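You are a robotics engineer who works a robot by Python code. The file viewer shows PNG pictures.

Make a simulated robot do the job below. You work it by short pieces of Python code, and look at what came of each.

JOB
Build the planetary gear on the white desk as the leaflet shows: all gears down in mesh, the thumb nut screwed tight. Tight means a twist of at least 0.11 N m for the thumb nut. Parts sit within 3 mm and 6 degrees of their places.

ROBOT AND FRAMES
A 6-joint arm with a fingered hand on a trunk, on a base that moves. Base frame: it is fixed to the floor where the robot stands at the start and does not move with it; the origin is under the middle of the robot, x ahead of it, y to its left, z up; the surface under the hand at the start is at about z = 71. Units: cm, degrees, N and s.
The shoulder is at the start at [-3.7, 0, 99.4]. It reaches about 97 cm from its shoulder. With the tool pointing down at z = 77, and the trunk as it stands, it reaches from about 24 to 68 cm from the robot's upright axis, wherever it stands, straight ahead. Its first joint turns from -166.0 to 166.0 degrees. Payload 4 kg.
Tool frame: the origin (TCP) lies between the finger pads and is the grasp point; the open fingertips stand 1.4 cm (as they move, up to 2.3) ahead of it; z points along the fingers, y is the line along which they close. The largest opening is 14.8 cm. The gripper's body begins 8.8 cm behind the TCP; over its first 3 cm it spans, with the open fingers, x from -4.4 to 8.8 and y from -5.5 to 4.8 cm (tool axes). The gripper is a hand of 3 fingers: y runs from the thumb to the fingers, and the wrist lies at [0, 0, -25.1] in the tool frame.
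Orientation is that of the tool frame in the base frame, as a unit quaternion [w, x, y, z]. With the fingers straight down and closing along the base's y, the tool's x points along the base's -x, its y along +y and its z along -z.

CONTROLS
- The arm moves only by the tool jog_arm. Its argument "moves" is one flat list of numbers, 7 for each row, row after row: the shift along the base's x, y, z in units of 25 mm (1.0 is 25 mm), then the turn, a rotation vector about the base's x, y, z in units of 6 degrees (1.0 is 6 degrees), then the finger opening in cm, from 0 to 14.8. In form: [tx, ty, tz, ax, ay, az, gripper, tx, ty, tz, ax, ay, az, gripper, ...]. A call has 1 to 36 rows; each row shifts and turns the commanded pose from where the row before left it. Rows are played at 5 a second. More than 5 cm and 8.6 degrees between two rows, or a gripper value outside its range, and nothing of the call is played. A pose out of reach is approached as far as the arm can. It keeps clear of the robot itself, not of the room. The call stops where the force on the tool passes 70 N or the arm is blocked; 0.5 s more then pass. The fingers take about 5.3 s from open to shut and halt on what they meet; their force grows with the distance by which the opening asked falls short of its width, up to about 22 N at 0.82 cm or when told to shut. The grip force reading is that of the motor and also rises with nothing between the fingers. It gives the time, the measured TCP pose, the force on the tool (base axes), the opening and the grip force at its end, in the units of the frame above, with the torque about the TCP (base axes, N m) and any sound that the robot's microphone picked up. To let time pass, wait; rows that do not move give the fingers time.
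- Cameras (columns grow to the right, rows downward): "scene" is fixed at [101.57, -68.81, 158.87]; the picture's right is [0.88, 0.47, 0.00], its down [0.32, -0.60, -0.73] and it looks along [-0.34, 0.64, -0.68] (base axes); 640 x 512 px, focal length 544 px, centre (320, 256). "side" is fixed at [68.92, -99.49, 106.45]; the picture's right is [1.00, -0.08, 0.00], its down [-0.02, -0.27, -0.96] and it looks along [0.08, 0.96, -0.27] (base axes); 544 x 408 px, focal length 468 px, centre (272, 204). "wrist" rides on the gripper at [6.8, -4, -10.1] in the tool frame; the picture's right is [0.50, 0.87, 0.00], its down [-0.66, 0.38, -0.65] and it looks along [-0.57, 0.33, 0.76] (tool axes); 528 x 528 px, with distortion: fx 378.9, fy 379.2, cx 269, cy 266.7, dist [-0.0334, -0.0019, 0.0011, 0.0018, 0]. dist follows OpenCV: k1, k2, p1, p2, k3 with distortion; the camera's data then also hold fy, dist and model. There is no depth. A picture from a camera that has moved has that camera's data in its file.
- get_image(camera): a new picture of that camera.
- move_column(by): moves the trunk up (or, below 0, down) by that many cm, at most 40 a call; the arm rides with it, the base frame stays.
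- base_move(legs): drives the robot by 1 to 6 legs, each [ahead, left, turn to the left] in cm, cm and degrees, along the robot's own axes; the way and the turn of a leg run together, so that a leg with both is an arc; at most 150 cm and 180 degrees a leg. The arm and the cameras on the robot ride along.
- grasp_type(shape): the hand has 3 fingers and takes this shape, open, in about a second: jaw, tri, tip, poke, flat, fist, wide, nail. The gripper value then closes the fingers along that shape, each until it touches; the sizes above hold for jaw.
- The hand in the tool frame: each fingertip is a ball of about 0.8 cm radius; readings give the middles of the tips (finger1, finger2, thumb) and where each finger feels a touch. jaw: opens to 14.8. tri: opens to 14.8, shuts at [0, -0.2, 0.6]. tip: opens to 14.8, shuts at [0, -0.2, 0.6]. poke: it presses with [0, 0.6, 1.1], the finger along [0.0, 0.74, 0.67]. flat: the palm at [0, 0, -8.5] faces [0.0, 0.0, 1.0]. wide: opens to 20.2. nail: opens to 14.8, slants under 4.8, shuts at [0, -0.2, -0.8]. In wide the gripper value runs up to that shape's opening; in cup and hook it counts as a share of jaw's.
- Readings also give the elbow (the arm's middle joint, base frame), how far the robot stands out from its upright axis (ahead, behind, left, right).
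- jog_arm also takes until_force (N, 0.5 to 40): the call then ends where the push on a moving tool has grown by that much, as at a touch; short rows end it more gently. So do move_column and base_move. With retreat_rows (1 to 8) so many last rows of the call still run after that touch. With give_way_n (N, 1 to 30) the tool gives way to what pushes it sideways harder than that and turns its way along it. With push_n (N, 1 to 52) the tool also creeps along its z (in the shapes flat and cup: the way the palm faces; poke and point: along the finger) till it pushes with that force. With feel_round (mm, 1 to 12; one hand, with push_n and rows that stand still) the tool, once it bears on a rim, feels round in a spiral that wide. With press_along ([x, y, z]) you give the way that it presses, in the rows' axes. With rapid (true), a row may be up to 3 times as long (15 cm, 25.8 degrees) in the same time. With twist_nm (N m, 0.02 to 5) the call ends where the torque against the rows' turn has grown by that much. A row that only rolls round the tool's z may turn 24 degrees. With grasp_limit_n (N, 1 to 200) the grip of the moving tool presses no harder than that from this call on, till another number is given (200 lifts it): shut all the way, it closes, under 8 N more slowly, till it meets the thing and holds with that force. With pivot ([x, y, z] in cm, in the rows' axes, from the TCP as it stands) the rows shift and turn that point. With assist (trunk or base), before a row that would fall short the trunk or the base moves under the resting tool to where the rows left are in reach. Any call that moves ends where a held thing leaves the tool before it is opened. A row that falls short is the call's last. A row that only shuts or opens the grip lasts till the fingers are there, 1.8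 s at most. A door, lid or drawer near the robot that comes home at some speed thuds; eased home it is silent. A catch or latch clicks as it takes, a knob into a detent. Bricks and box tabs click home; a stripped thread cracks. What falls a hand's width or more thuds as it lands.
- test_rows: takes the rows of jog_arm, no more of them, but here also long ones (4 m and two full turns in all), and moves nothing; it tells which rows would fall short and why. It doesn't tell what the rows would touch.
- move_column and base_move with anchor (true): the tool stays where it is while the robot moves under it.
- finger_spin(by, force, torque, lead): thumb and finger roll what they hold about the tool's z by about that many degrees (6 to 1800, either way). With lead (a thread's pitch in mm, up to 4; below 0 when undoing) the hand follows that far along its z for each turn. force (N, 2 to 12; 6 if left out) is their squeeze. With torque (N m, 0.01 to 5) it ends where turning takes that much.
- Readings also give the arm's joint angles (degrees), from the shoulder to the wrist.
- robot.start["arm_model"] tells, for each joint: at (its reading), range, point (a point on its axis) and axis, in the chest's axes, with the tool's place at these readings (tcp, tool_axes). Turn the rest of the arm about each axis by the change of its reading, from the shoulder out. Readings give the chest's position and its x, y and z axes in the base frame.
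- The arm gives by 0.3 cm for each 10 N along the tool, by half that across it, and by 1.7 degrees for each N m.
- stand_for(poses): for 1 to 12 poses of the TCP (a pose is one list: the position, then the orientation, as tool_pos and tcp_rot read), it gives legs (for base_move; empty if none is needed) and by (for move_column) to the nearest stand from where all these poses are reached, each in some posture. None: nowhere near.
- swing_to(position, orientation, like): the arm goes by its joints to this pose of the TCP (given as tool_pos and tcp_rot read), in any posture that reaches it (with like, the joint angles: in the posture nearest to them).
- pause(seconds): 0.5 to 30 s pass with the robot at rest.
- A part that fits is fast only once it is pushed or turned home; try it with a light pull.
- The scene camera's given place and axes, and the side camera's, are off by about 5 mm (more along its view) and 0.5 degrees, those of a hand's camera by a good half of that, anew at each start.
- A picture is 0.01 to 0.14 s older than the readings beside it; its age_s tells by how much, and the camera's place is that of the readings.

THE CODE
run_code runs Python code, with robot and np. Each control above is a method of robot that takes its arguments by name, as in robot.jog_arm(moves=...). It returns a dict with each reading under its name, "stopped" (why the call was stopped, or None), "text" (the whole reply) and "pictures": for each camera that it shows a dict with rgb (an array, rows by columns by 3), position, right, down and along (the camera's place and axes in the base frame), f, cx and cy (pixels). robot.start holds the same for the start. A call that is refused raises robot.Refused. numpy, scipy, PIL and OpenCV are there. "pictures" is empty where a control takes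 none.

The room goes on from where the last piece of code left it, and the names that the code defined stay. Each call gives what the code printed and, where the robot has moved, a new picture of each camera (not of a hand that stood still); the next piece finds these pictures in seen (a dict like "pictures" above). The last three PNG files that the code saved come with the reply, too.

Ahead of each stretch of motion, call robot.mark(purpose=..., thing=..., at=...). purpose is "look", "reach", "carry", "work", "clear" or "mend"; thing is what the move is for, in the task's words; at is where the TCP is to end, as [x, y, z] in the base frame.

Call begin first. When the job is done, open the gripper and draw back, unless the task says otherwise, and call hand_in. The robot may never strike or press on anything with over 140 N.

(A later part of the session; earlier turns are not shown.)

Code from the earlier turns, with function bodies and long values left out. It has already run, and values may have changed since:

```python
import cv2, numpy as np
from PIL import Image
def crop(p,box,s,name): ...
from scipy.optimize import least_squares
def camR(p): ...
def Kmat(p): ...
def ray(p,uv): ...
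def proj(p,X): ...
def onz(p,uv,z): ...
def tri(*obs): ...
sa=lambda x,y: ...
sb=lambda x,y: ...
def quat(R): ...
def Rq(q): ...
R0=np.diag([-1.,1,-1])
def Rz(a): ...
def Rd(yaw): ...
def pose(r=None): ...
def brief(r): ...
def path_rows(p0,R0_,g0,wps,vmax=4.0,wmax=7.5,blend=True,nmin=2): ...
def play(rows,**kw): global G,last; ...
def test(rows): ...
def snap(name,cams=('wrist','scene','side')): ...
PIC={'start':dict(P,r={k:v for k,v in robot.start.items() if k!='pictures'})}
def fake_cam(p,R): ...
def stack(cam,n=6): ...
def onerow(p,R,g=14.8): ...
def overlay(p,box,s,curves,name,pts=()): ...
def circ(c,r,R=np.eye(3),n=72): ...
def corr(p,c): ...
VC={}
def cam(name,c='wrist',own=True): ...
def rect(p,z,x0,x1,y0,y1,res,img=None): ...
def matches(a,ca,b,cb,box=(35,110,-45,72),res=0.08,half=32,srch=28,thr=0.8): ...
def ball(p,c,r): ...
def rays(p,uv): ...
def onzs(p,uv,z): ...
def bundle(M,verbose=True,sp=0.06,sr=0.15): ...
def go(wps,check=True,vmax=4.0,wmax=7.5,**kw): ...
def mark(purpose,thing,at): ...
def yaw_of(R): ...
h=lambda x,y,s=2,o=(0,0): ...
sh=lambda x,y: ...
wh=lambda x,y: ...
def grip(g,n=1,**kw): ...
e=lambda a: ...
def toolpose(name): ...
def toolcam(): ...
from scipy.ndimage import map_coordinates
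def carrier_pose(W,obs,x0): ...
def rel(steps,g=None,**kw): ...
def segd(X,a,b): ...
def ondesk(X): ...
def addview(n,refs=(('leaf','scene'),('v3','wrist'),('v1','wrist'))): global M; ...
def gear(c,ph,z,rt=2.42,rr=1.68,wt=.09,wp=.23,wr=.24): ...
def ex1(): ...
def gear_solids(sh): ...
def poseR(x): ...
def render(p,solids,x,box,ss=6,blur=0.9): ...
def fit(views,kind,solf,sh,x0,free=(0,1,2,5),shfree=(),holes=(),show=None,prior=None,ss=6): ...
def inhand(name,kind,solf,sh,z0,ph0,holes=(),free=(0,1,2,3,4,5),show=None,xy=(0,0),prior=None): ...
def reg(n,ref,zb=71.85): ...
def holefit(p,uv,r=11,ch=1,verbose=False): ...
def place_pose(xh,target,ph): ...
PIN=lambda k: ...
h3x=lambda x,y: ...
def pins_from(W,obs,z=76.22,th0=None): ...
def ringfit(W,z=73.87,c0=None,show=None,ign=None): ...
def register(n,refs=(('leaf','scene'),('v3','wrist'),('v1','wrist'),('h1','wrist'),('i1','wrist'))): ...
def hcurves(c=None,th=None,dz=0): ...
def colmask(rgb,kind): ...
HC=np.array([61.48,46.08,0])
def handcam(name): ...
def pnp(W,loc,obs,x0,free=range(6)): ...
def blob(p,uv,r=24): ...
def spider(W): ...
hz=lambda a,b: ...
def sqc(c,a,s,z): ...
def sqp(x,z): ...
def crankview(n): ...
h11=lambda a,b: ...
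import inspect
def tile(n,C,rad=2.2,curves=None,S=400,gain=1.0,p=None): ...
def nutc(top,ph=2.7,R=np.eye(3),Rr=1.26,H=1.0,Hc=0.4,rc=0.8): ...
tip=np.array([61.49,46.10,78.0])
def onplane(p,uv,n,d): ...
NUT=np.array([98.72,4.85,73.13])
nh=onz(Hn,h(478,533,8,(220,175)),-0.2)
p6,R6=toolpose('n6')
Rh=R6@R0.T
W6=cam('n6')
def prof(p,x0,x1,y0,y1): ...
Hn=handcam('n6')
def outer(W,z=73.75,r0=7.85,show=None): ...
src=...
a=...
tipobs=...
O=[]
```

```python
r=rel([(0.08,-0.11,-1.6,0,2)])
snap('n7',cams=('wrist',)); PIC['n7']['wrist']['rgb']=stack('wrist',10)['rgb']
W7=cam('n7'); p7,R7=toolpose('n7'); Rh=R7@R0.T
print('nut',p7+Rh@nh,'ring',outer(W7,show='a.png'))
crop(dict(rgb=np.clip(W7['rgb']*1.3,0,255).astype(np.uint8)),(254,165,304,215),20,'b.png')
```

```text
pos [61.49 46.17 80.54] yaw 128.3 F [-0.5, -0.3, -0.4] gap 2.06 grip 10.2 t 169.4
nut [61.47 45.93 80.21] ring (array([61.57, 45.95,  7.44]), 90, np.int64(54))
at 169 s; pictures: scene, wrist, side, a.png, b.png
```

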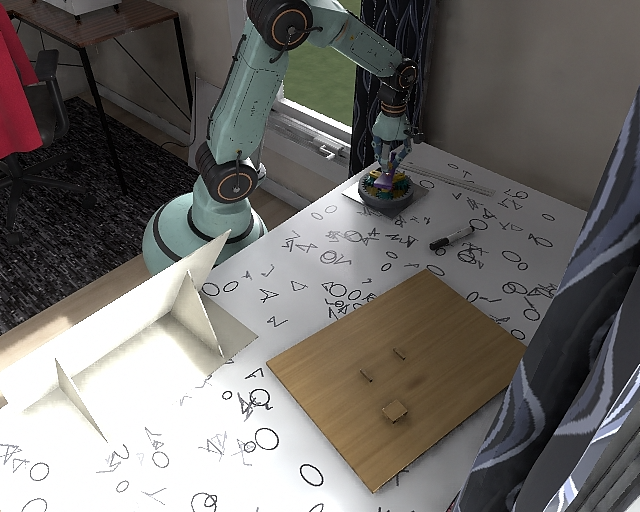

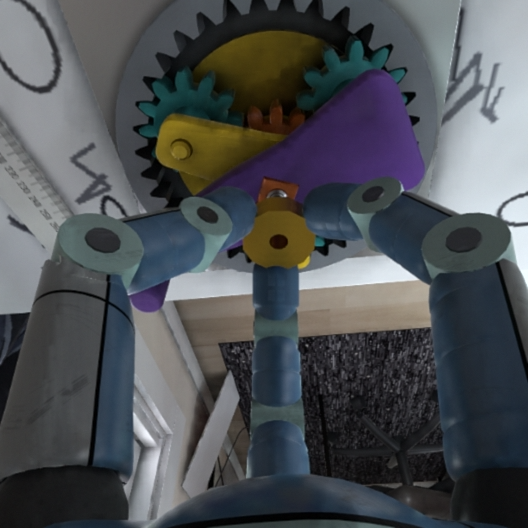

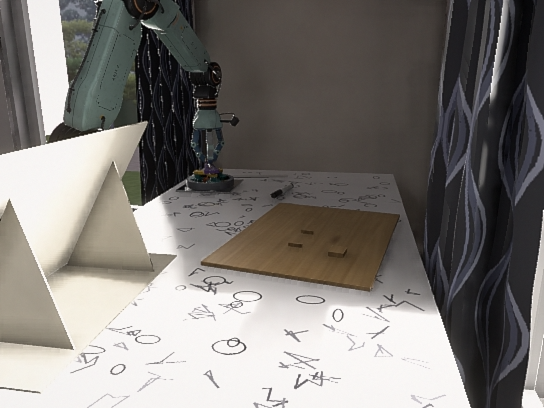

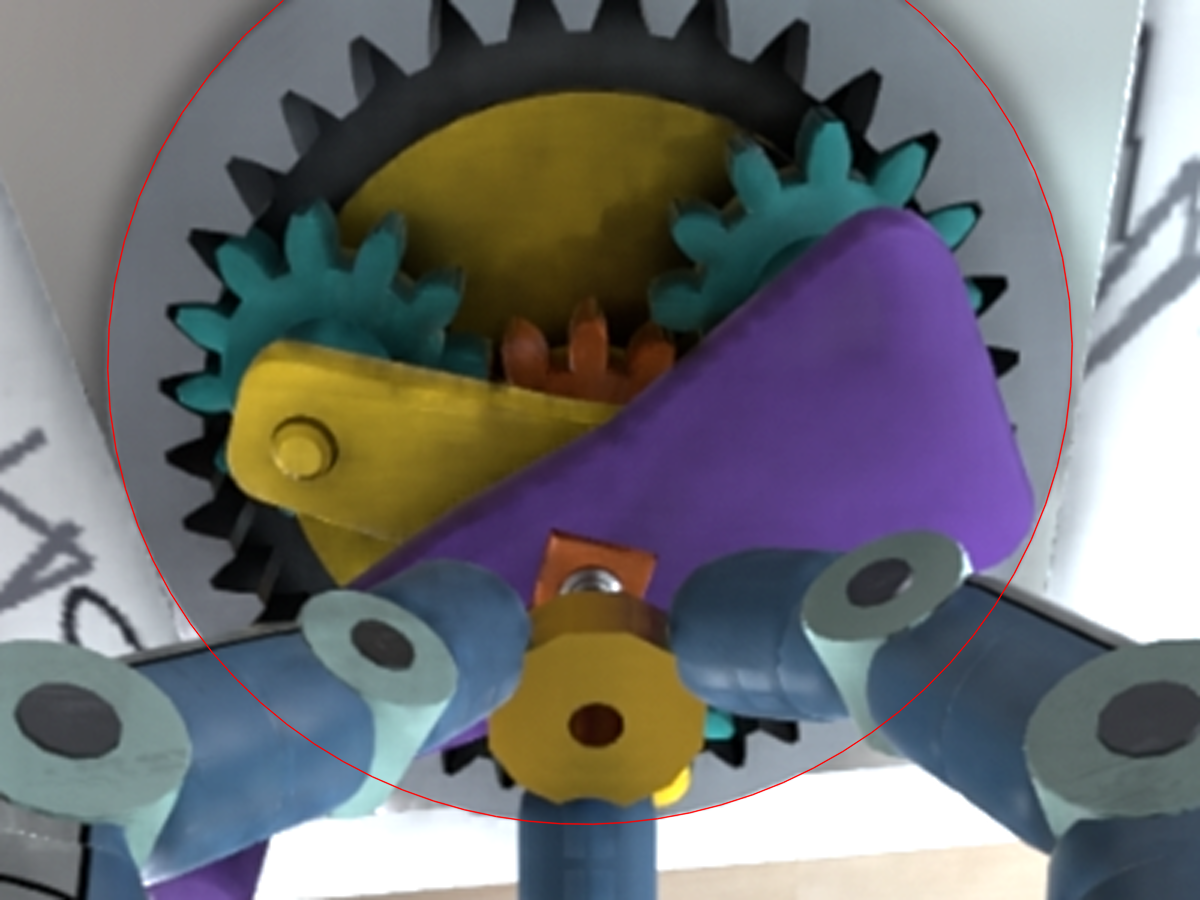

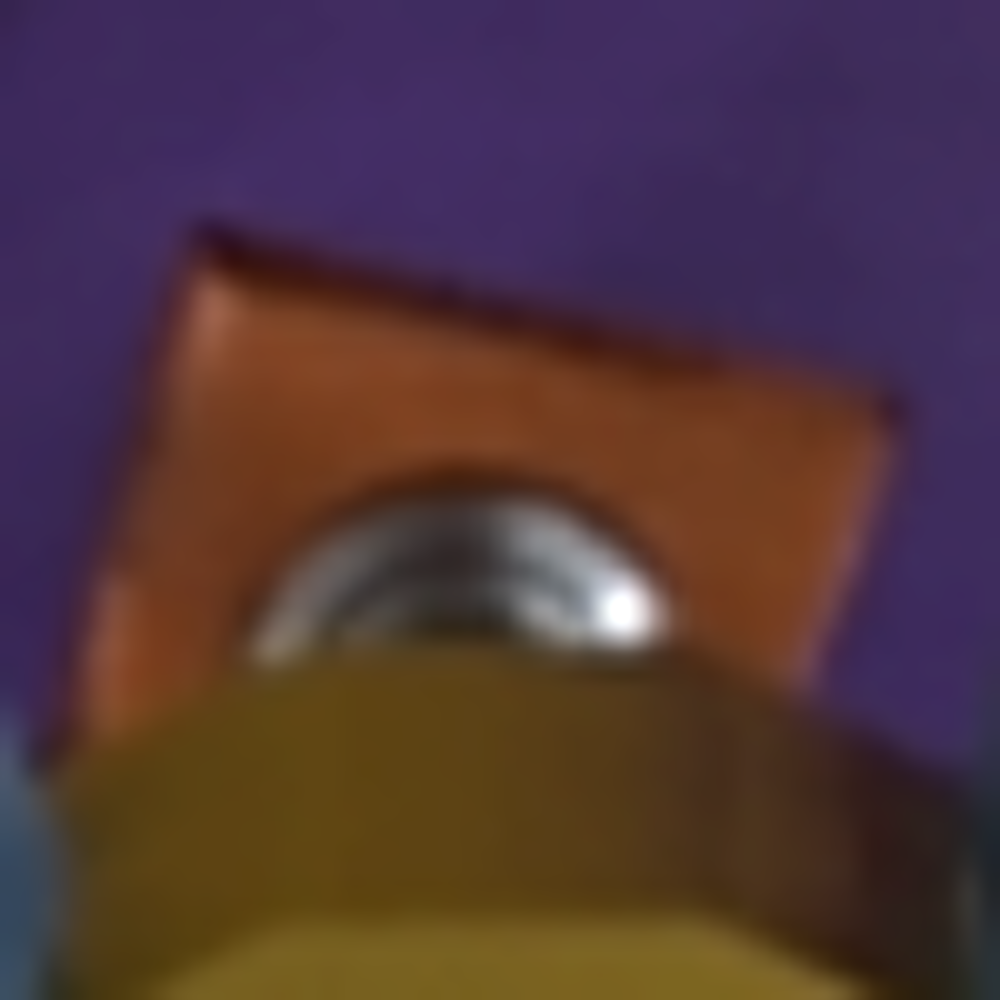

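```python
A6=np.mean([onz(W6,h(*u,20,(254,150)),77.22) for u in [(255,105),(900,265)]],0)
A7=np.mean([onz(W7,h(*u,20,(254,165)),77.22) for u in [(200,245),(893,415)]],0)
ax7=np.array([61.55,45.94,0])+A7-A6
Hn=handcam('n7'); uvh=holefit(Hn,(279,241),8.3,1,True); nh=onz(Hn,uvh,-0.2)
d=(ax7-(p7+Rh@nh))[:2]; print(ax7,nh,d)
d=np.clip(d*0.8,-.1,.1)
r=rel([(d[0],d[1],-0.12,0,1),(0,0,-0.7,0,7)],until_force=2.0)
print(r['text'])
snap('n8',cams=('wrist',)); PIC['n8']['wrist']['rgb']=stack('wrist',10)['rgb']
W8=cam('n8'); p8,R8=toolpose('n8'); Rh=R8@R0.T
Hn=handcam('n8'); uvh=holefit(Hn,(279,241),8.3,1,True)
print('nut',p8+Rh@nh,'ring',outer(W8))
crop(dict(rgb=np.clip(W8['rgb']*1.5,0,255).astype(np.uint8)),(220,165,340,285),8,'b.png')
```

```text
hole [278.27 241.32] [14.61 18.42]
[61.51 45.97  0.  ] [-0.11  0.01 -0.2 ] [0.03 0.01]
STOPPED stopped in row 6: the force on the tool changed by as much as was asked; the commanded pose now lies on the row's line, as far along as the tool got
pos [61.43 46.18 80.08] yaw 128.3 F [0.7, -1.0, -0.7] gap 2.08 grip 9.5 t 171.1
clock: 171.1
tool_pos: [61.43, 46.18, 80.08]
tcp_rot: [-0.001, 0.9, -0.436, 0.0]
wrist_force: [0.7, -1.0, -0.7]
wrist_torque: [-0.02, 0.02, 0.01]
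finger_gap: 2.08
grip_force: 9.5
shape: tip
fingertips: [[1.73, 1.11, 0.51], [-1.54, 0.88, 0.61], [0.03, -1.73, 0.59]]
touch: [[1.24, 0.77, 0.51], [-1.12, 0.46, 0.63], [-0.1, -1.23, 0.61]]
joint angles: [-53.3, 5.5, 0.0, 115.1, -14.1, 51.8, -157.0]
elbow: [46.43, 20.97, 123.53]
joints allow a turn about the tool's z of: [330.0, -10.0]
trunk travel left (down, up): [-4.3, 27.4]
robot x, y, heading: [35.13, 14.87, -0.1]
stands out: [36.4, 31.3, 37.1, 26.0]
chest position: [30.52, 14.7, 89.46]
chest axes: [[0.9711, 0.0, -0.2385], [0.0, 1.0, 0.0], [0.2385, 0.0, 0.9711]]
stopped in row 6: the force on the tool changed by as much as was asked; the commanded pose now lies on the row's line, as far along as the tool got
hole [278.56 241.29] [14.48 18.02]
nut [61.64 46.02 79.74] ring (array([61.6 , 45.95,  7.49]), 98, np.int64(59))
at 171 s; pictures: scene, wrist, side, b.png
```

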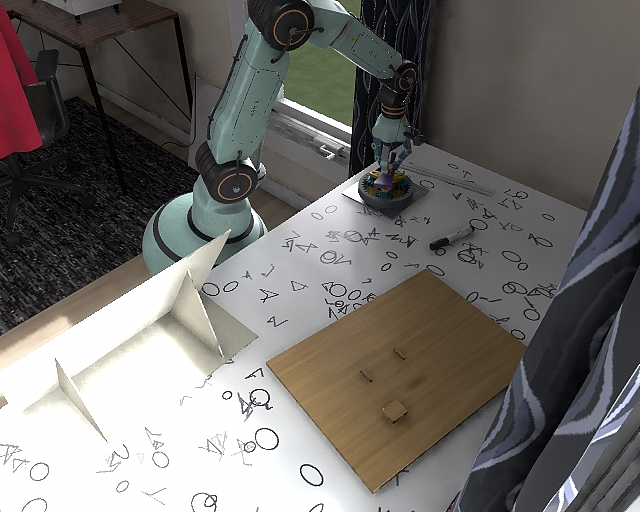

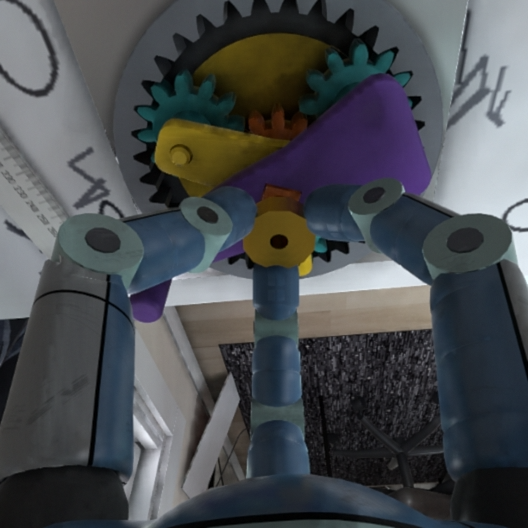

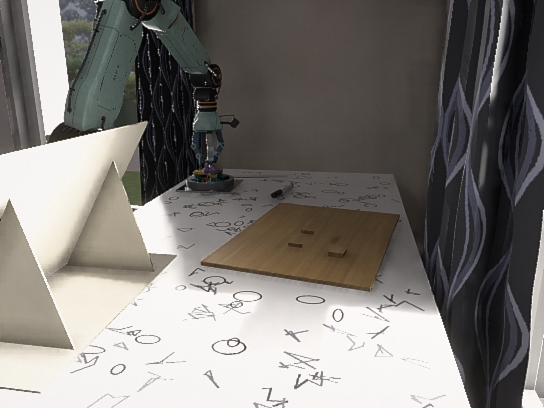

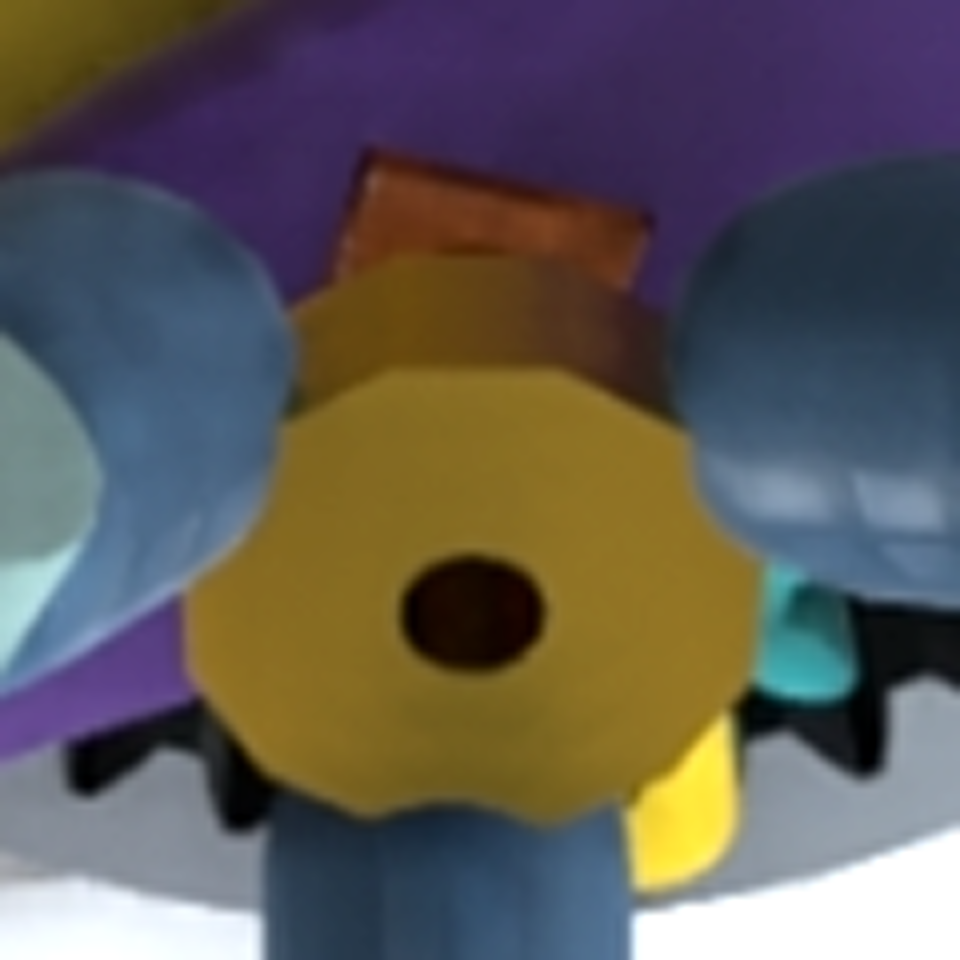

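```python
mark('work','thumb nut',[HC[0],HC[1],78.9])
def nutstate(name):
    snap(name,cams=('wrist',)); PIC[name]['wrist']['rgb']=stack('wrist',10)['rgb']
    W=cam(name); p_,R_=toolpose(name); Rh=R_@R0.T
    x,a,b=outer(W); dz=(7.46/x[2]-1)*(W['position'][2]-73.75)
    print(name,'tcp(cam)',p_,'nut',p_+Rh@nh,'ring',np.round(x,3).tolist(),a,b,'dz',round(dz,2))
    return cv2.resize(np.clip(W['rgb'][165:285,220:340]*1.5,0,255).astype(np.uint8),None,fx=5,fy=5,interpolation=cv2.INTER_CUBIC)
def wturn(deg,**kw):
    p_,R_=pose(); pv=(R_@R0.T)@np.array([-0.12,0.01,0]); n=int(round(abs(deg)/12))
    try: return rel([(0,0,0,deg,n)],pivot=[float(a) for a in pv],**kw)
    except robot.Refused as ex:
        print('refused',ex); return rel([(0,0,0,deg,int(np.ceil(abs(deg)/8.4)))],pivot=[float(a) for a in pv],**kw)
r=wturn(-120,push_n=3,twist_nm=0.12); print(r['text'])
Image.fromarray(nutstate('n9')).save('a.png')
```

```text
pos [61.59 46.06 79.48] yaw 8.1 F [1.0, -0.6, 2.5] gap 2.09 grip 10.0 t 173.6
clock: 173.6
tool_pos: [61.59, 46.06, 79.48]
tcp_rot: [0.001, -0.071, 0.997, -0.002]
wrist_force: [1.0, -0.6, 2.5]
wrist_torque: [0.0, -0.03, 0.03]
finger_gap: 2.09
grip_force: 10.0
shape: tip
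fingertips: [[1.75, 0.9, 0.52], [-1.54, 0.88, 0.61], [0.03, -1.73, 0.59]]
touch: [[1.17, 0.62, 0.49], [-1.11, 0.52, 0.6], [-0.04, -1.23, 0.63]]
joint angles: [-53.0, 6.0, 0.0, 115.3, -14.4, 51.2, -36.8]
elbow: [46.37, 21.16, 123.62]
joints allow a turn about the tool's z of: [210.0, -130.0]
trunk travel left (down, up): [-4.3, 27.4]
robot x, y, heading: [35.13, 14.87, -0.1]
stands out: [31.8, 31.3, 37.1, 26.0]
chest position: [30.5, 14.69, 89.46]
chest axes: [[0.9712, 0.0, -0.2383], [0.0, 1.0, 0.0001], [0.2383, -0.0001, 0.9712]]
n9 tcp(cam) [61.48 46.05 79.43] nut [61.38 46.04 79.23] ring [61.354, 46.032, 7.493] 107 100 dz -0.07
at 174 s; pictures: scene, wrist, side, a.png
```

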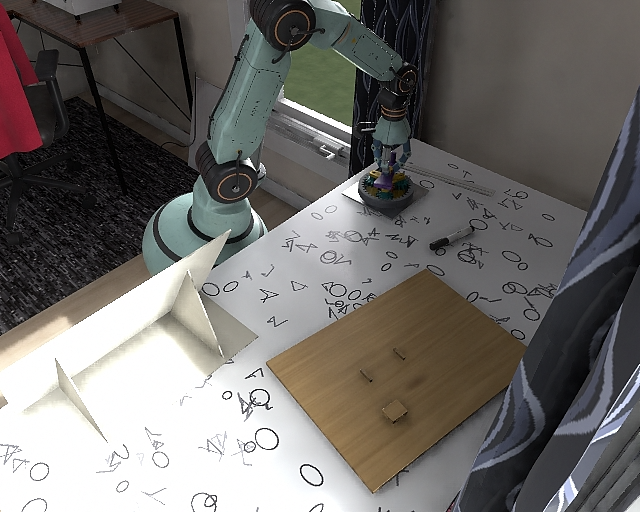

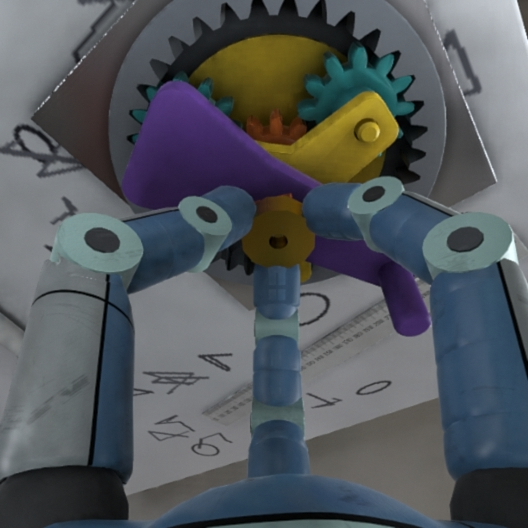

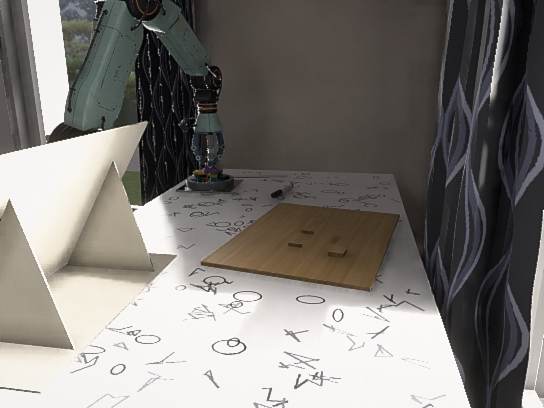

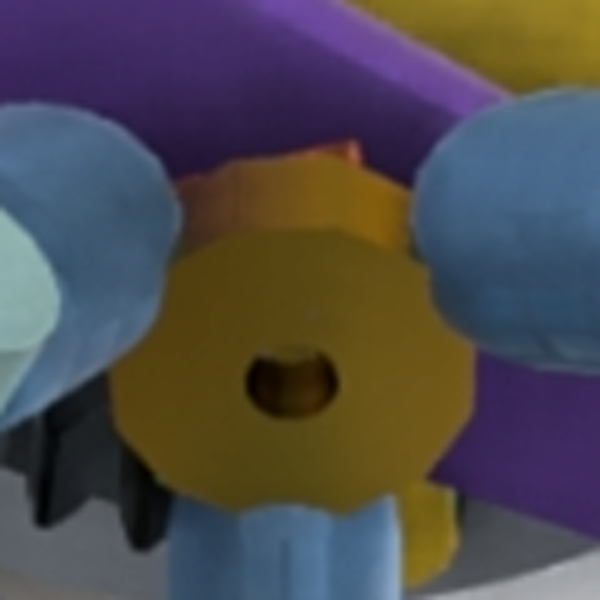

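```python
r=wturn(-120,push_n=3,twist_nm=0.12); print(r['text'])
a=nutstate('n10')
f=lambda n:cv2.resize(np.clip(PIC[n]['wrist']['rgb'][226:256,264:294]*2.0,0,255).astype(np.uint8),None,fx=20,fy=20,interpolation=cv2.INTER_CUBIC)
Image.fromarray(np.hstack([f('n9'),f('n10')])).save('a.png')
```

```text
pos [61.52 46.   79.4 ] yaw -112.0 F [1.1, 0.8, 2.0] gap 2.12 grip 10.1 t 176.1
clock: 176.1
tool_pos: [61.52, 46.0, 79.4]
tcp_rot: [0.0, 0.829, 0.559, 0.0]
wrist_force: [1.1, 0.8, 2.0]
wrist_torque: [0.01, 0.03, 0.03]
finger_gap: 2.12
grip_force: 10.1
shape: tip
fingertips: [[1.69, 1.02, 0.54], [-1.53, 0.86, 0.61], [0.03, -1.73, 0.59]]
touch: [[1.13, 0.69, 0.49], [-1.12, 0.46, 0.61], [-0.12, -1.15, 0.61]]
joint angles: [-53.0, 5.8, 0.0, 115.7, -14.1, 51.0, 83.2]
elbow: [46.58, 20.8, 123.54]
joints allow a turn about the tool's z of: [90.0, -250.0]
trunk travel left (down, up): [-4.3, 27.4]
robot x, y, heading: [35.14, 14.87, -0.1]
stands out: [31.7, 31.3, 41.9, 26.0]
chest position: [30.52, 14.7, 89.46]
chest axes: [[0.9711, 0.0, -0.2385], [0.0, 1.0, 0.0], [0.2385, 0.0, 0.9711]]
n10 tcp(cam) [61.52 45.97 79.45] nut [61.57 46.06 79.25] ring [61.612, 46.046, 7.502] 110 91 dz -0.09
at 176 s; pictures: scene, wrist, side, a.png
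```

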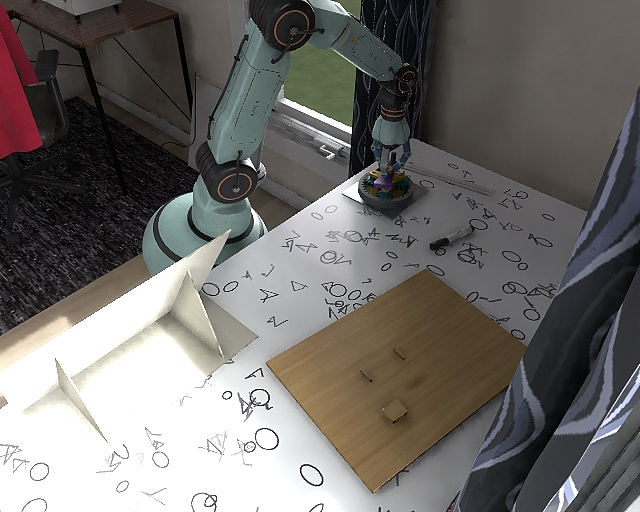

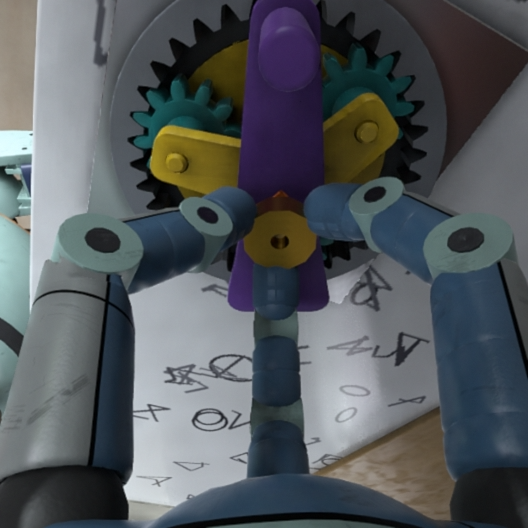

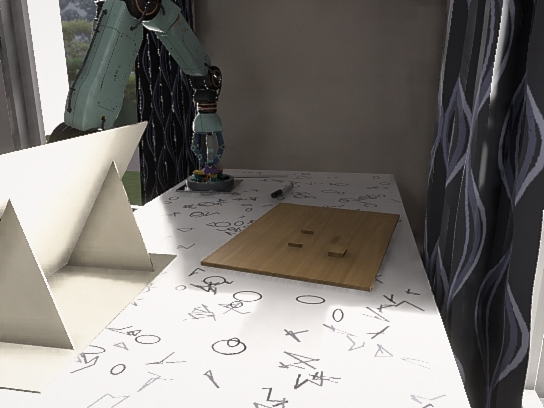

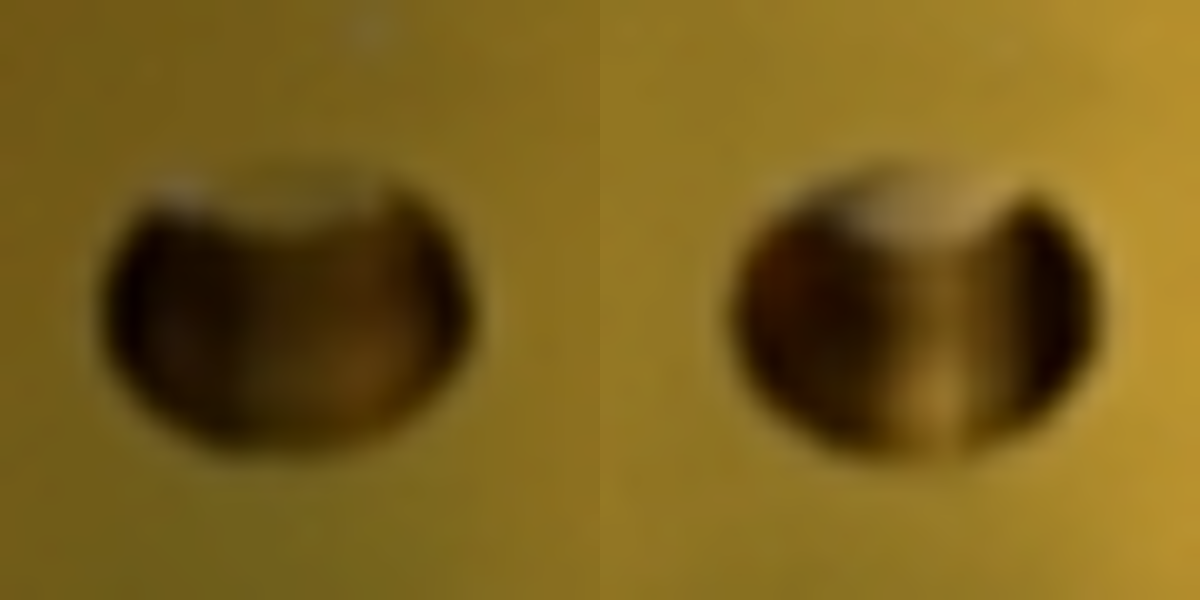

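```python
last=robot.finger_spin(by=540,lead=1.5,torque=0.16); G=last['finger_gap']; print(last['text'])
a=nutstate('n11')
Image.fromarray(np.hstack([a,f('n11')])).save('a.png')
```

```text
clock: 207.0
tool_pos: [61.5, 46.05, 79.25]
tcp_rot: [-0.001, 0.831, 0.557, -0.001]
wrist_force: [0.1, -0.7, 0.1]
mean force: [0.17, 0.19, 0.14]
wrist_torque: [0.02, 0.01, 0.01]
finger_gap: 2.89
grip_force: 0.0
shape: tip
fingertips: [[1.97, 1.05, 0.62], [-1.84, 1.11, 0.61], [0.03, -2.21, 0.6]]
joint angles: [-52.8, 6.1, 0.0, 115.7, -14.0, 50.6, 83.2]
elbow: [46.77, 20.93, 123.37]
trunk travel left (down, up): [-4.3, 27.4]
robot x, y, heading: [35.13, 14.87, -0.1]
stands out: [31.8, 31.3, 41.9, 26.0]
chest position: [30.51, 14.7, 89.46]
chest axes: [[0.9712, 0.0, -0.2384], [0.0, 1.0, 0.0], [0.2384, 0.0, 0.9712]]
fingers rolled: 540.0
strokes: 4
n11 tcp(cam) [61.6  45.99 79.1 ] nut [61.65 46.09 78.9 ] ring [61.616, 46.072, 7.462] 115 100 dz -0.0
at 207 s; pictures: scene, wrist, side, a.png
```

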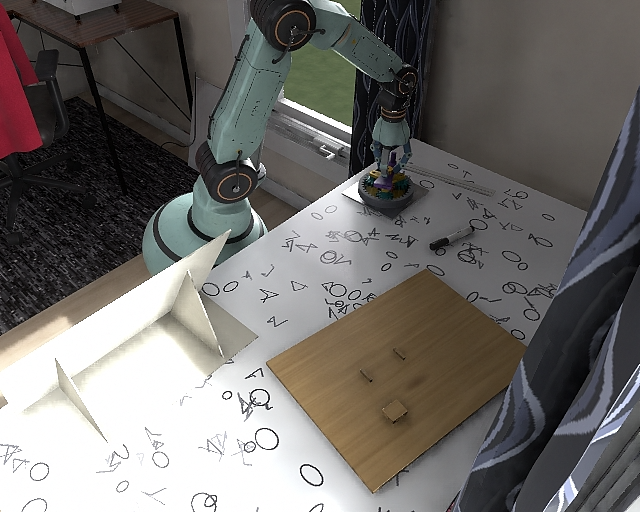

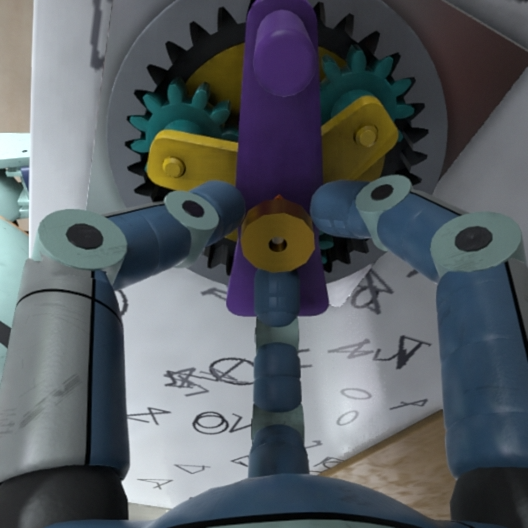

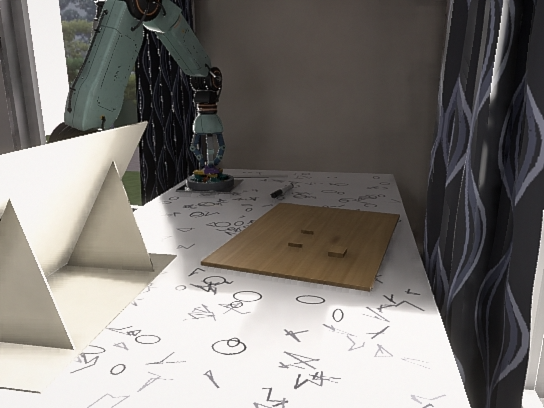

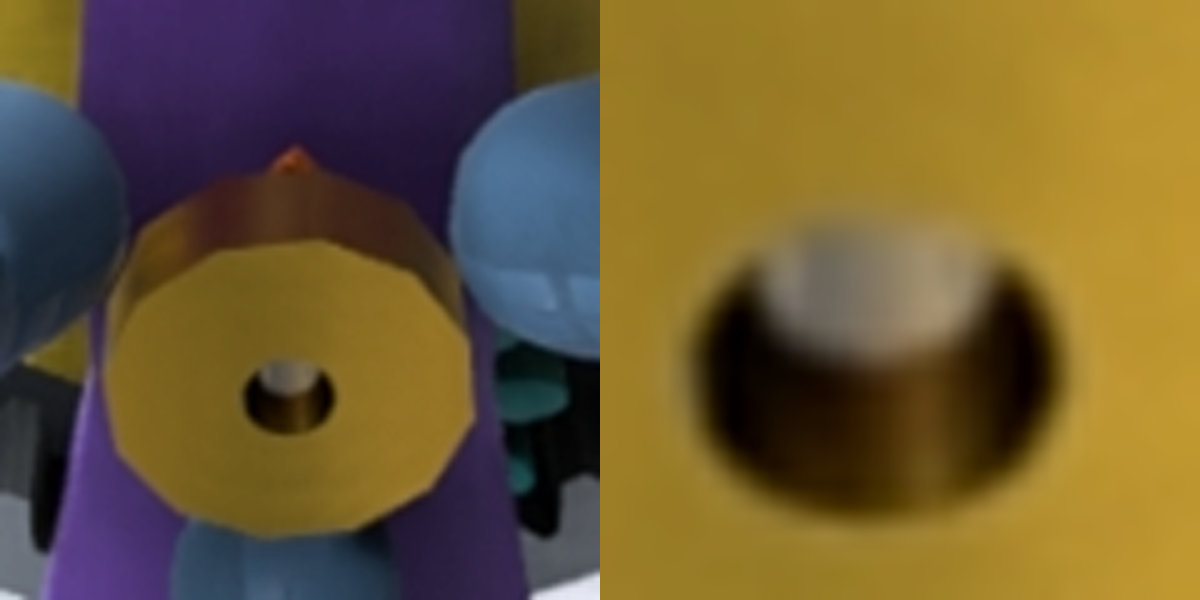

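```python
last=robot.finger_spin(by=1260,lead=0.6,torque=0.16); G=last['finger_gap']; print(last['text'])
a=nutstate('n12')
Image.fromarray(np.hstack([a,f('n12')])).save('a.png')
```

```text
clock: 261.8
tool_pos: [61.26, 45.97, 78.89]
tcp_rot: [-0.005, 0.978, 0.206, -0.001]
wrist_force: [0.0, -0.6, 0.2]
mean force: [0.12, 0.13, 0.15]
wrist_torque: [-0.01, -0.02, 0.01]
finger_gap: 3.35
grip_force: 0.1
shape: tip
fingertips: [[2.16, 1.24, 0.6], [-2.08, 1.26, 0.56], [-0.02, -2.48, 0.57]]
joint angles: [-52.5, 5.9, 0.0, 116.4, -13.5, 49.7, 126.7]
elbow: [46.3, 20.9, 123.35]
trunk travel left (down, up): [-4.3, 27.4]
robot x, y, heading: [35.13, 14.87, -0.1]
stands out: [33.2, 31.3, 40.0, 26.0]
chest position: [30.51, 14.7, 89.46]
chest axes: [[0.9712, 0.0, -0.2384], [0.0, 1.0, 0.0], [0.2384, 0.0, 0.9712]]
fingers rolled: 764.0
strokes: 7
stopped: the twist at the wrist rose to the torque asked for
n12 tcp(cam) [61.25 46.01 78.89] nut [61.35 46.04 78.69] ring [61.476, 46.062, 7.451] 107 78 dz 0.02
at 262 s; pictures: scene, wrist, side, a.png
```

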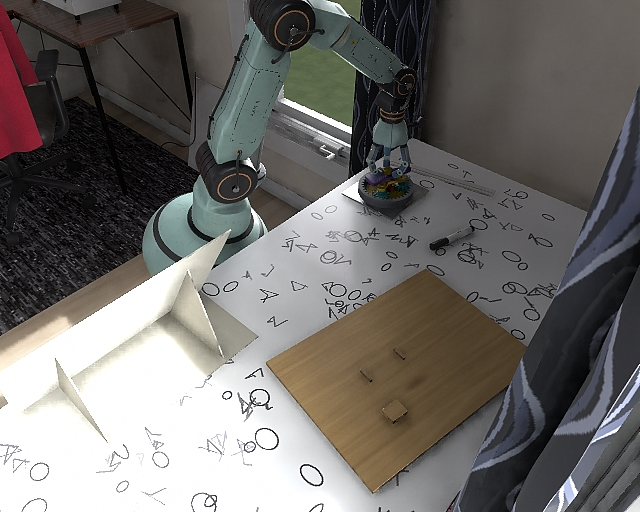

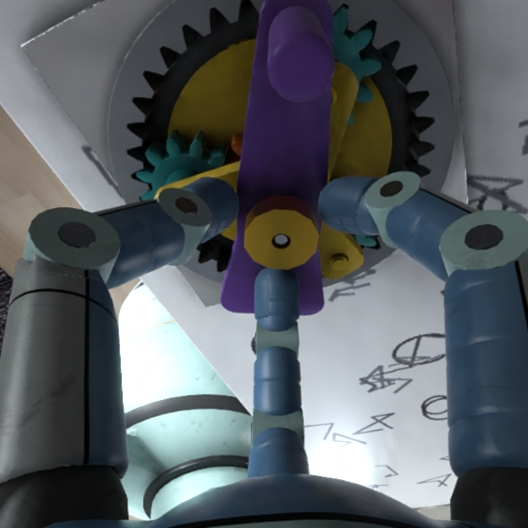

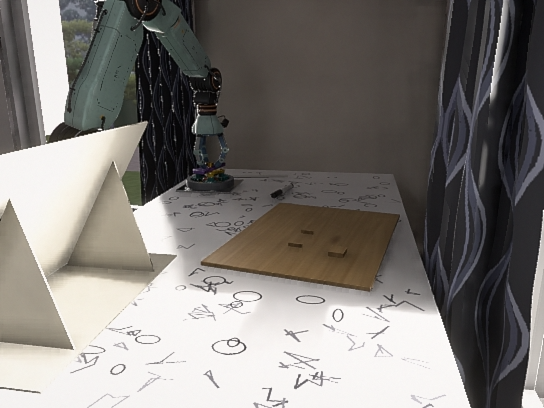

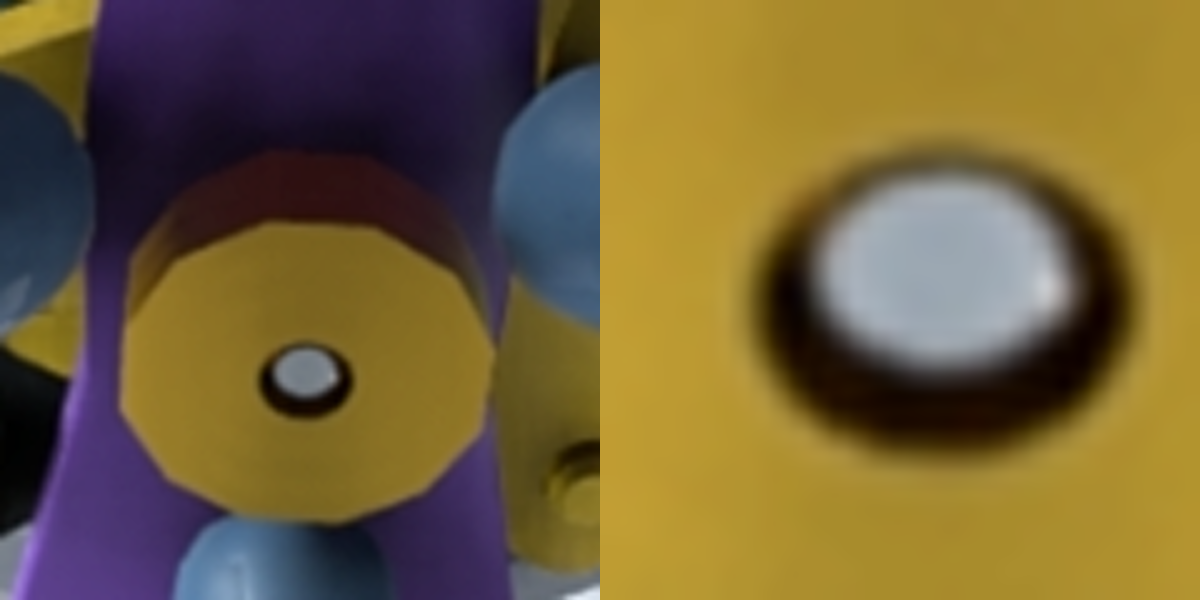

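```python
def nutfit(name,x0,show=None):
    Hn=handcam(name); f_=cv2.GaussianBlur(Hn['rgb'].astype(np.float32),(0,0),0.6); x=np.array(x0,float)
    best=None
    for it in range(4):
        P=[];K=[]
        for k in range(12):
            a=x[3]+15+30*k
            for t in np.linspace(-.24,.24,7):
                rs=np.linspace(1.236-.12,1.236+.12,49); Q=x[:3]+rs[:,None]*e(a)+t*e(a+90); uv=proj(Hn,Q)
                v=np.array([map_coordinates(f_[...,c],[uv[:,1],uv[:,0]],order=3,prefilter=False) for c in range(3)]).T
                lum=v@[.299,.587,.114]; d=np.abs(np.gradient(lum)); j=np.argmax(d)
                if 1<j<47 and d[j]>0.5: P.append(uv[j]);K.append(k)
        def res(x): return np.array([(onz(Hn,u,x[2])-x[:3])@e(x[3]+15+30*k)-1.245 for u,k in zip(P,K)])
        s=least_squares(res,x,loss='cauchy',f_scale=0.01); x=s.x
    if show: overlay(dict(Hn,rgb=np.clip(Hn['rgb']*1.5,0,255).astype(np.uint8)),(200,160,360,320),6,nutc(x[:3],x[3],Rr=1.289,H=0.9)[:3],show)
    return x,len(P),np.median(np.abs(s.fun))
Hn=handcam('n12'); c=onz(Hn,h(344,298,20,(264,226)),-0.2); k=onz(Hn,h(494,352,5,(220,165)),-0.2)-c
x12=nutfit('n12',[*c,np.degrees(np.arctan2(k[1],k[0]))%30],'a.png'); print(x12)
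Hn=handcam('n11'); c=onz(Hn,h(277,365,20,(264,226)),-0.15); k=onz(Hn,h(474,421,5,(220,165)),-0.15)-c
print(nutfit('n11',[*c,np.degrees(np.arctan2(k[1],k[0]))%30]))
p3,R3=toolpose('n3'); c=(R3@R0.T).T@(NUT-p3); print(c,nutfit('n3',[*c,14.9]))
for n in ['n10','n11','n12']:
    print(n,ringfit(cam(n),73.75))
out=[]
for c in ('side','scene'):
    S=stack(c,12); C=dict(cam('leaf',c),rgb=np.clip(S['rgbf']*1.8,0,255).astype(np.uint8)); uv=proj(C,[HC[0],HC[1],77.5])[0].astype(int)
    out.append(overlay(C,(uv[0]-30,uv[1]-30,uv[0]+30,uv[1]+30),10,[],None))
Image.fromarray(np.hstack(out)).save('b.png')
crop(dict(rgb=np.clip(PIC['n12']['wrist']['rgb']*1.5,0,255).astype(np.uint8)),(80,0,480,330),3,'c.png')
```

```text
(array([-0.37, -0.06,  0.12, 11.78]), 82, np.float64(0.004653952731214495))
(array([-0.16, -0.06,  0.08, 22.34]), 82, np.float64(0.003770842526672369))
[-0.07  0.04 -0.31] (array([-0.2 , -0.06, -0.19, 14.46]), 55, np.float64(0.005858428451346986))
n10 (np.float64(5.145360500535639), array([61.62, 46.  ]), 9, np.float64(0.025119677411032233))
n11 (np.float64(5.169052009431901), array([61.62, 46.03]), 11, np.float64(0.04433542964760052))
n12 (np.float64(5.231503370460513), array([61.47, 46.08]), 14, np.float64(0.033399247484618366))
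at 266 s; pictures: a.png, b.png, c.png
```

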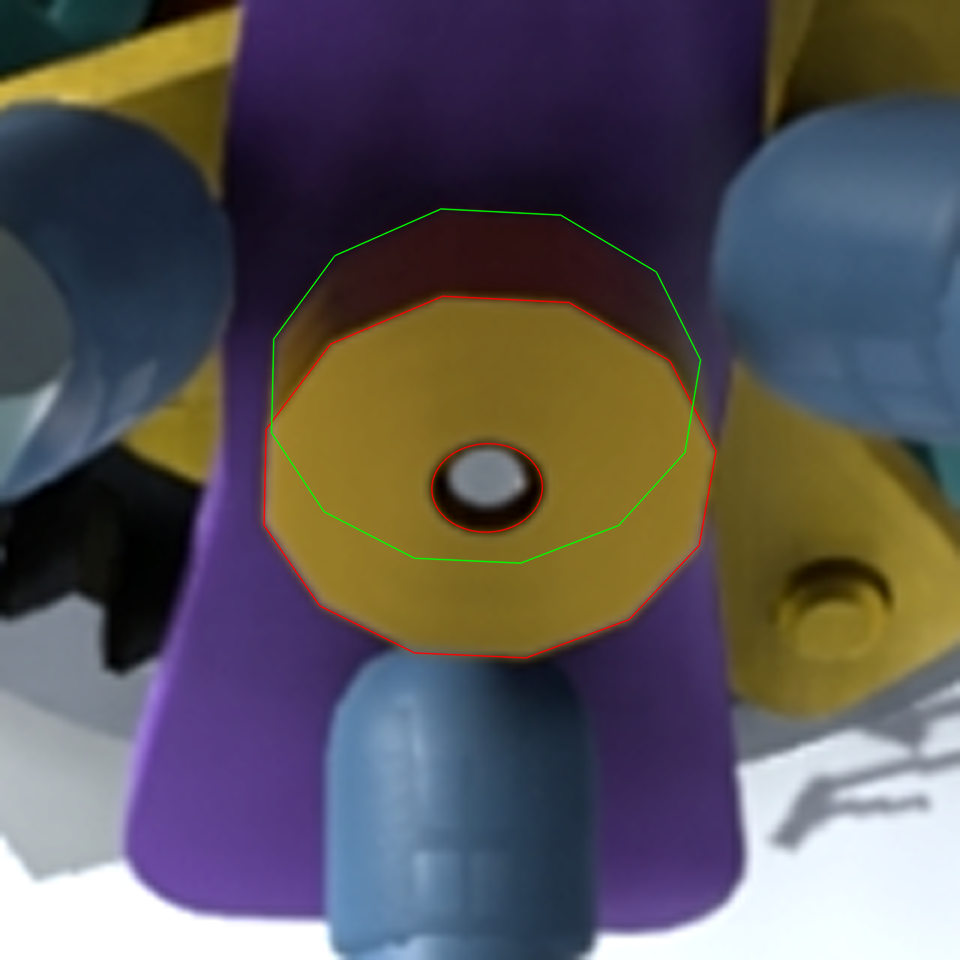

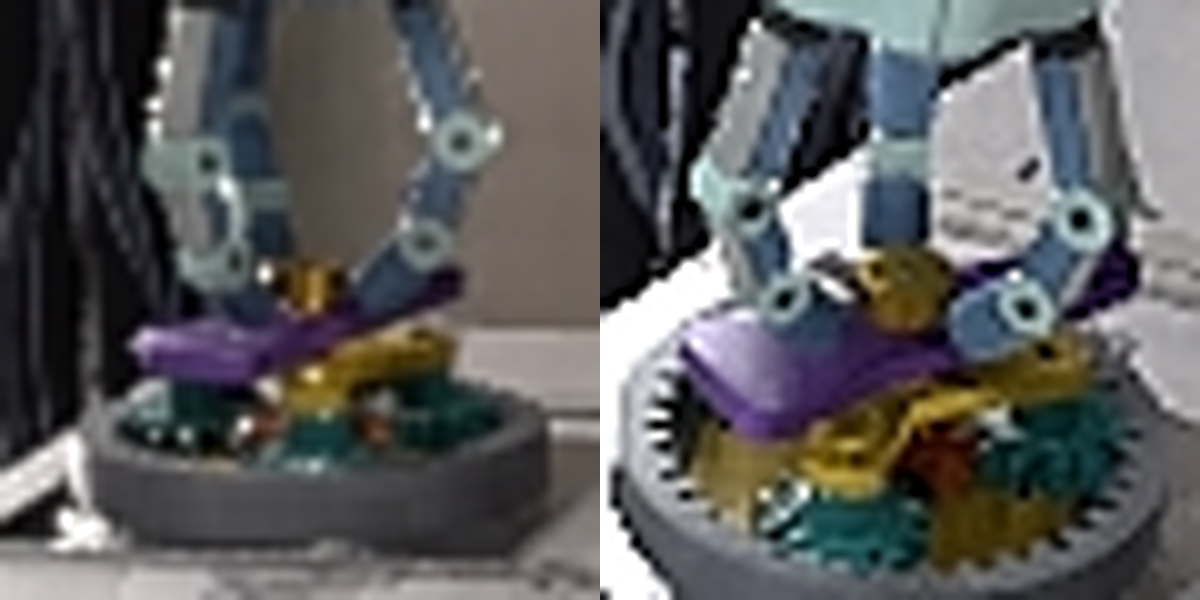

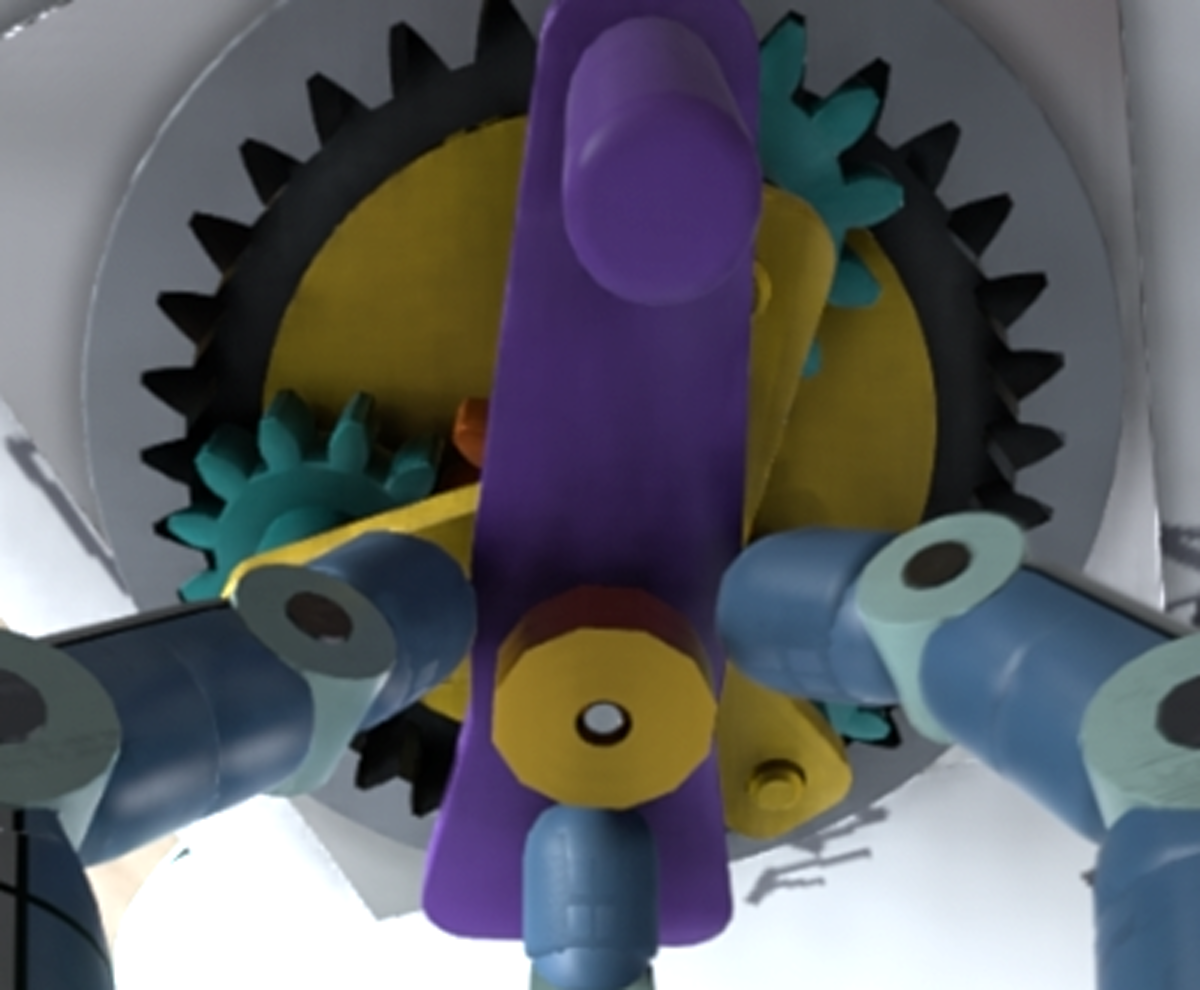

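```python
def crankaz(name):
    W=cam(name); f_=W['rgb'].astype(np.float32); m=((f_[...,2]>f_[...,1]*1.5)&(f_[...,0]>f_[...,1]*1.15)).astype(np.float32)
    x,_,_=outer(W); a=np.arange(-30,130,0.1); out=[]
    for r_ in (3.0,3.5):
        uv=proj(W,[np.array([x[0],x[1],77.22])+r_*e(t) for t in a]); v=map_coordinates(m,[uv[:,1],uv[:,0]],order=1); out.append((v*a).sum()/v.sum())
    return np.round(out,1)
print('crank',crankaz('n11'),crankaz('n12'))
mark('work','thumb nut',[61.44,46.03,79.04])
rel([(0.17,0.04,0.15,0,1)],g=2.9)
r=grip(0,3,grasp_limit_n=12); print(r['mean force'] if 'mean force' in r else r['wrist_force'],r['wrist_torque'],r.get('touch'),r['grip_force'])
a=nutstate('n13')
p_,R_=pose(); pv=(R_@R0.T)@np.array([-0.05,0.0,0])
r=rel([(0,0,0,-24,24)],pivot=[float(q) for q in pv],twist_nm=0.15); print(r['text'])
b=nutstate('n14'); print('crank',crankaz('n13'),crankaz('n14'))
Image.fromarray(np.hstack([a,b])).save('a.png')
```

```text
crank [95.2 97.2] [52.1 51.5]
pos [61.47 46.03 79.14] yaw -156.2 F [0.4, -1.5, -0.5] gap 3.04 grip 0.1 t 266.2
[0.45, -1.11, -0.14] [-0.06, 0.01, 0.02] [[1.23, 0.55, 0.4], [-1.12, 0.52, 0.55], [0.01, -1.18, 0.4]] 8.2
n13 tcp(cam) [61.49 45.96 78.97] nut [61.59 46.   78.77] ring [61.582, 46.024, 7.438] 107 76 dz 0.05
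STOPPED stopped in row 13: the torque grew by the amount asked; the commanded pose is now the measured one
pos [61.42 46.07 79.11] yaw -167.1 F [-1.7, -0.5, -0.2] gap 2.69 grip 12.1 t 271.9
clock: 271.9
tool_pos: [61.42, 46.07, 79.11]
tcp_rot: [-0.005, 0.994, 0.112, -0.001]
wrist_force: [-1.7, -0.5, -0.2]
wrist_torque: [-0.01, 0.03, 0.14]
finger_gap: 2.69
grip_force: 12.1
shape: tip
fingertips: [[1.59, 0.91, 0.45], [-1.47, 0.91, 0.4], [-0.01, -1.8, 0.43]]
touch: [[1.21, 0.62, 0.37], [-0.86, 0.64, 0.39], [0.1, -1.19, 0.45]]
joint angles: [-52.6, 6.0, 0.0, 116.2, -13.6, 49.9, 137.8]
elbow: [46.57, 21.03, 123.34]
joints allow a turn about the tool's z of: [30.0, -310.0]
trunk travel left (down, up): [-4.3, 27.4]
robot x, y, heading: [35.14, 14.87, -0.1]
stands out: [34.5, 31.3, 38.8, 26.0]
chest position: [30.51, 14.7, 89.46]
chest axes: [[0.9712, 0.0, -0.2383], [0.0, 1.0, 0.0], [0.2383, 0.0, 0.9712]]
stopped in row 13: the torque grew by the amount asked; the commanded pose is now the measured one
n14 tcp(cam) [61.49 46.06 79.01] nut [61.6  46.08 78.81] ring [61.638, 46.014, 7.464] 107 82 dz -0.01
crank [52.8 52.6] [59.4 52.8]
at 272 s; pictures: scene, wrist, side, a.png
```

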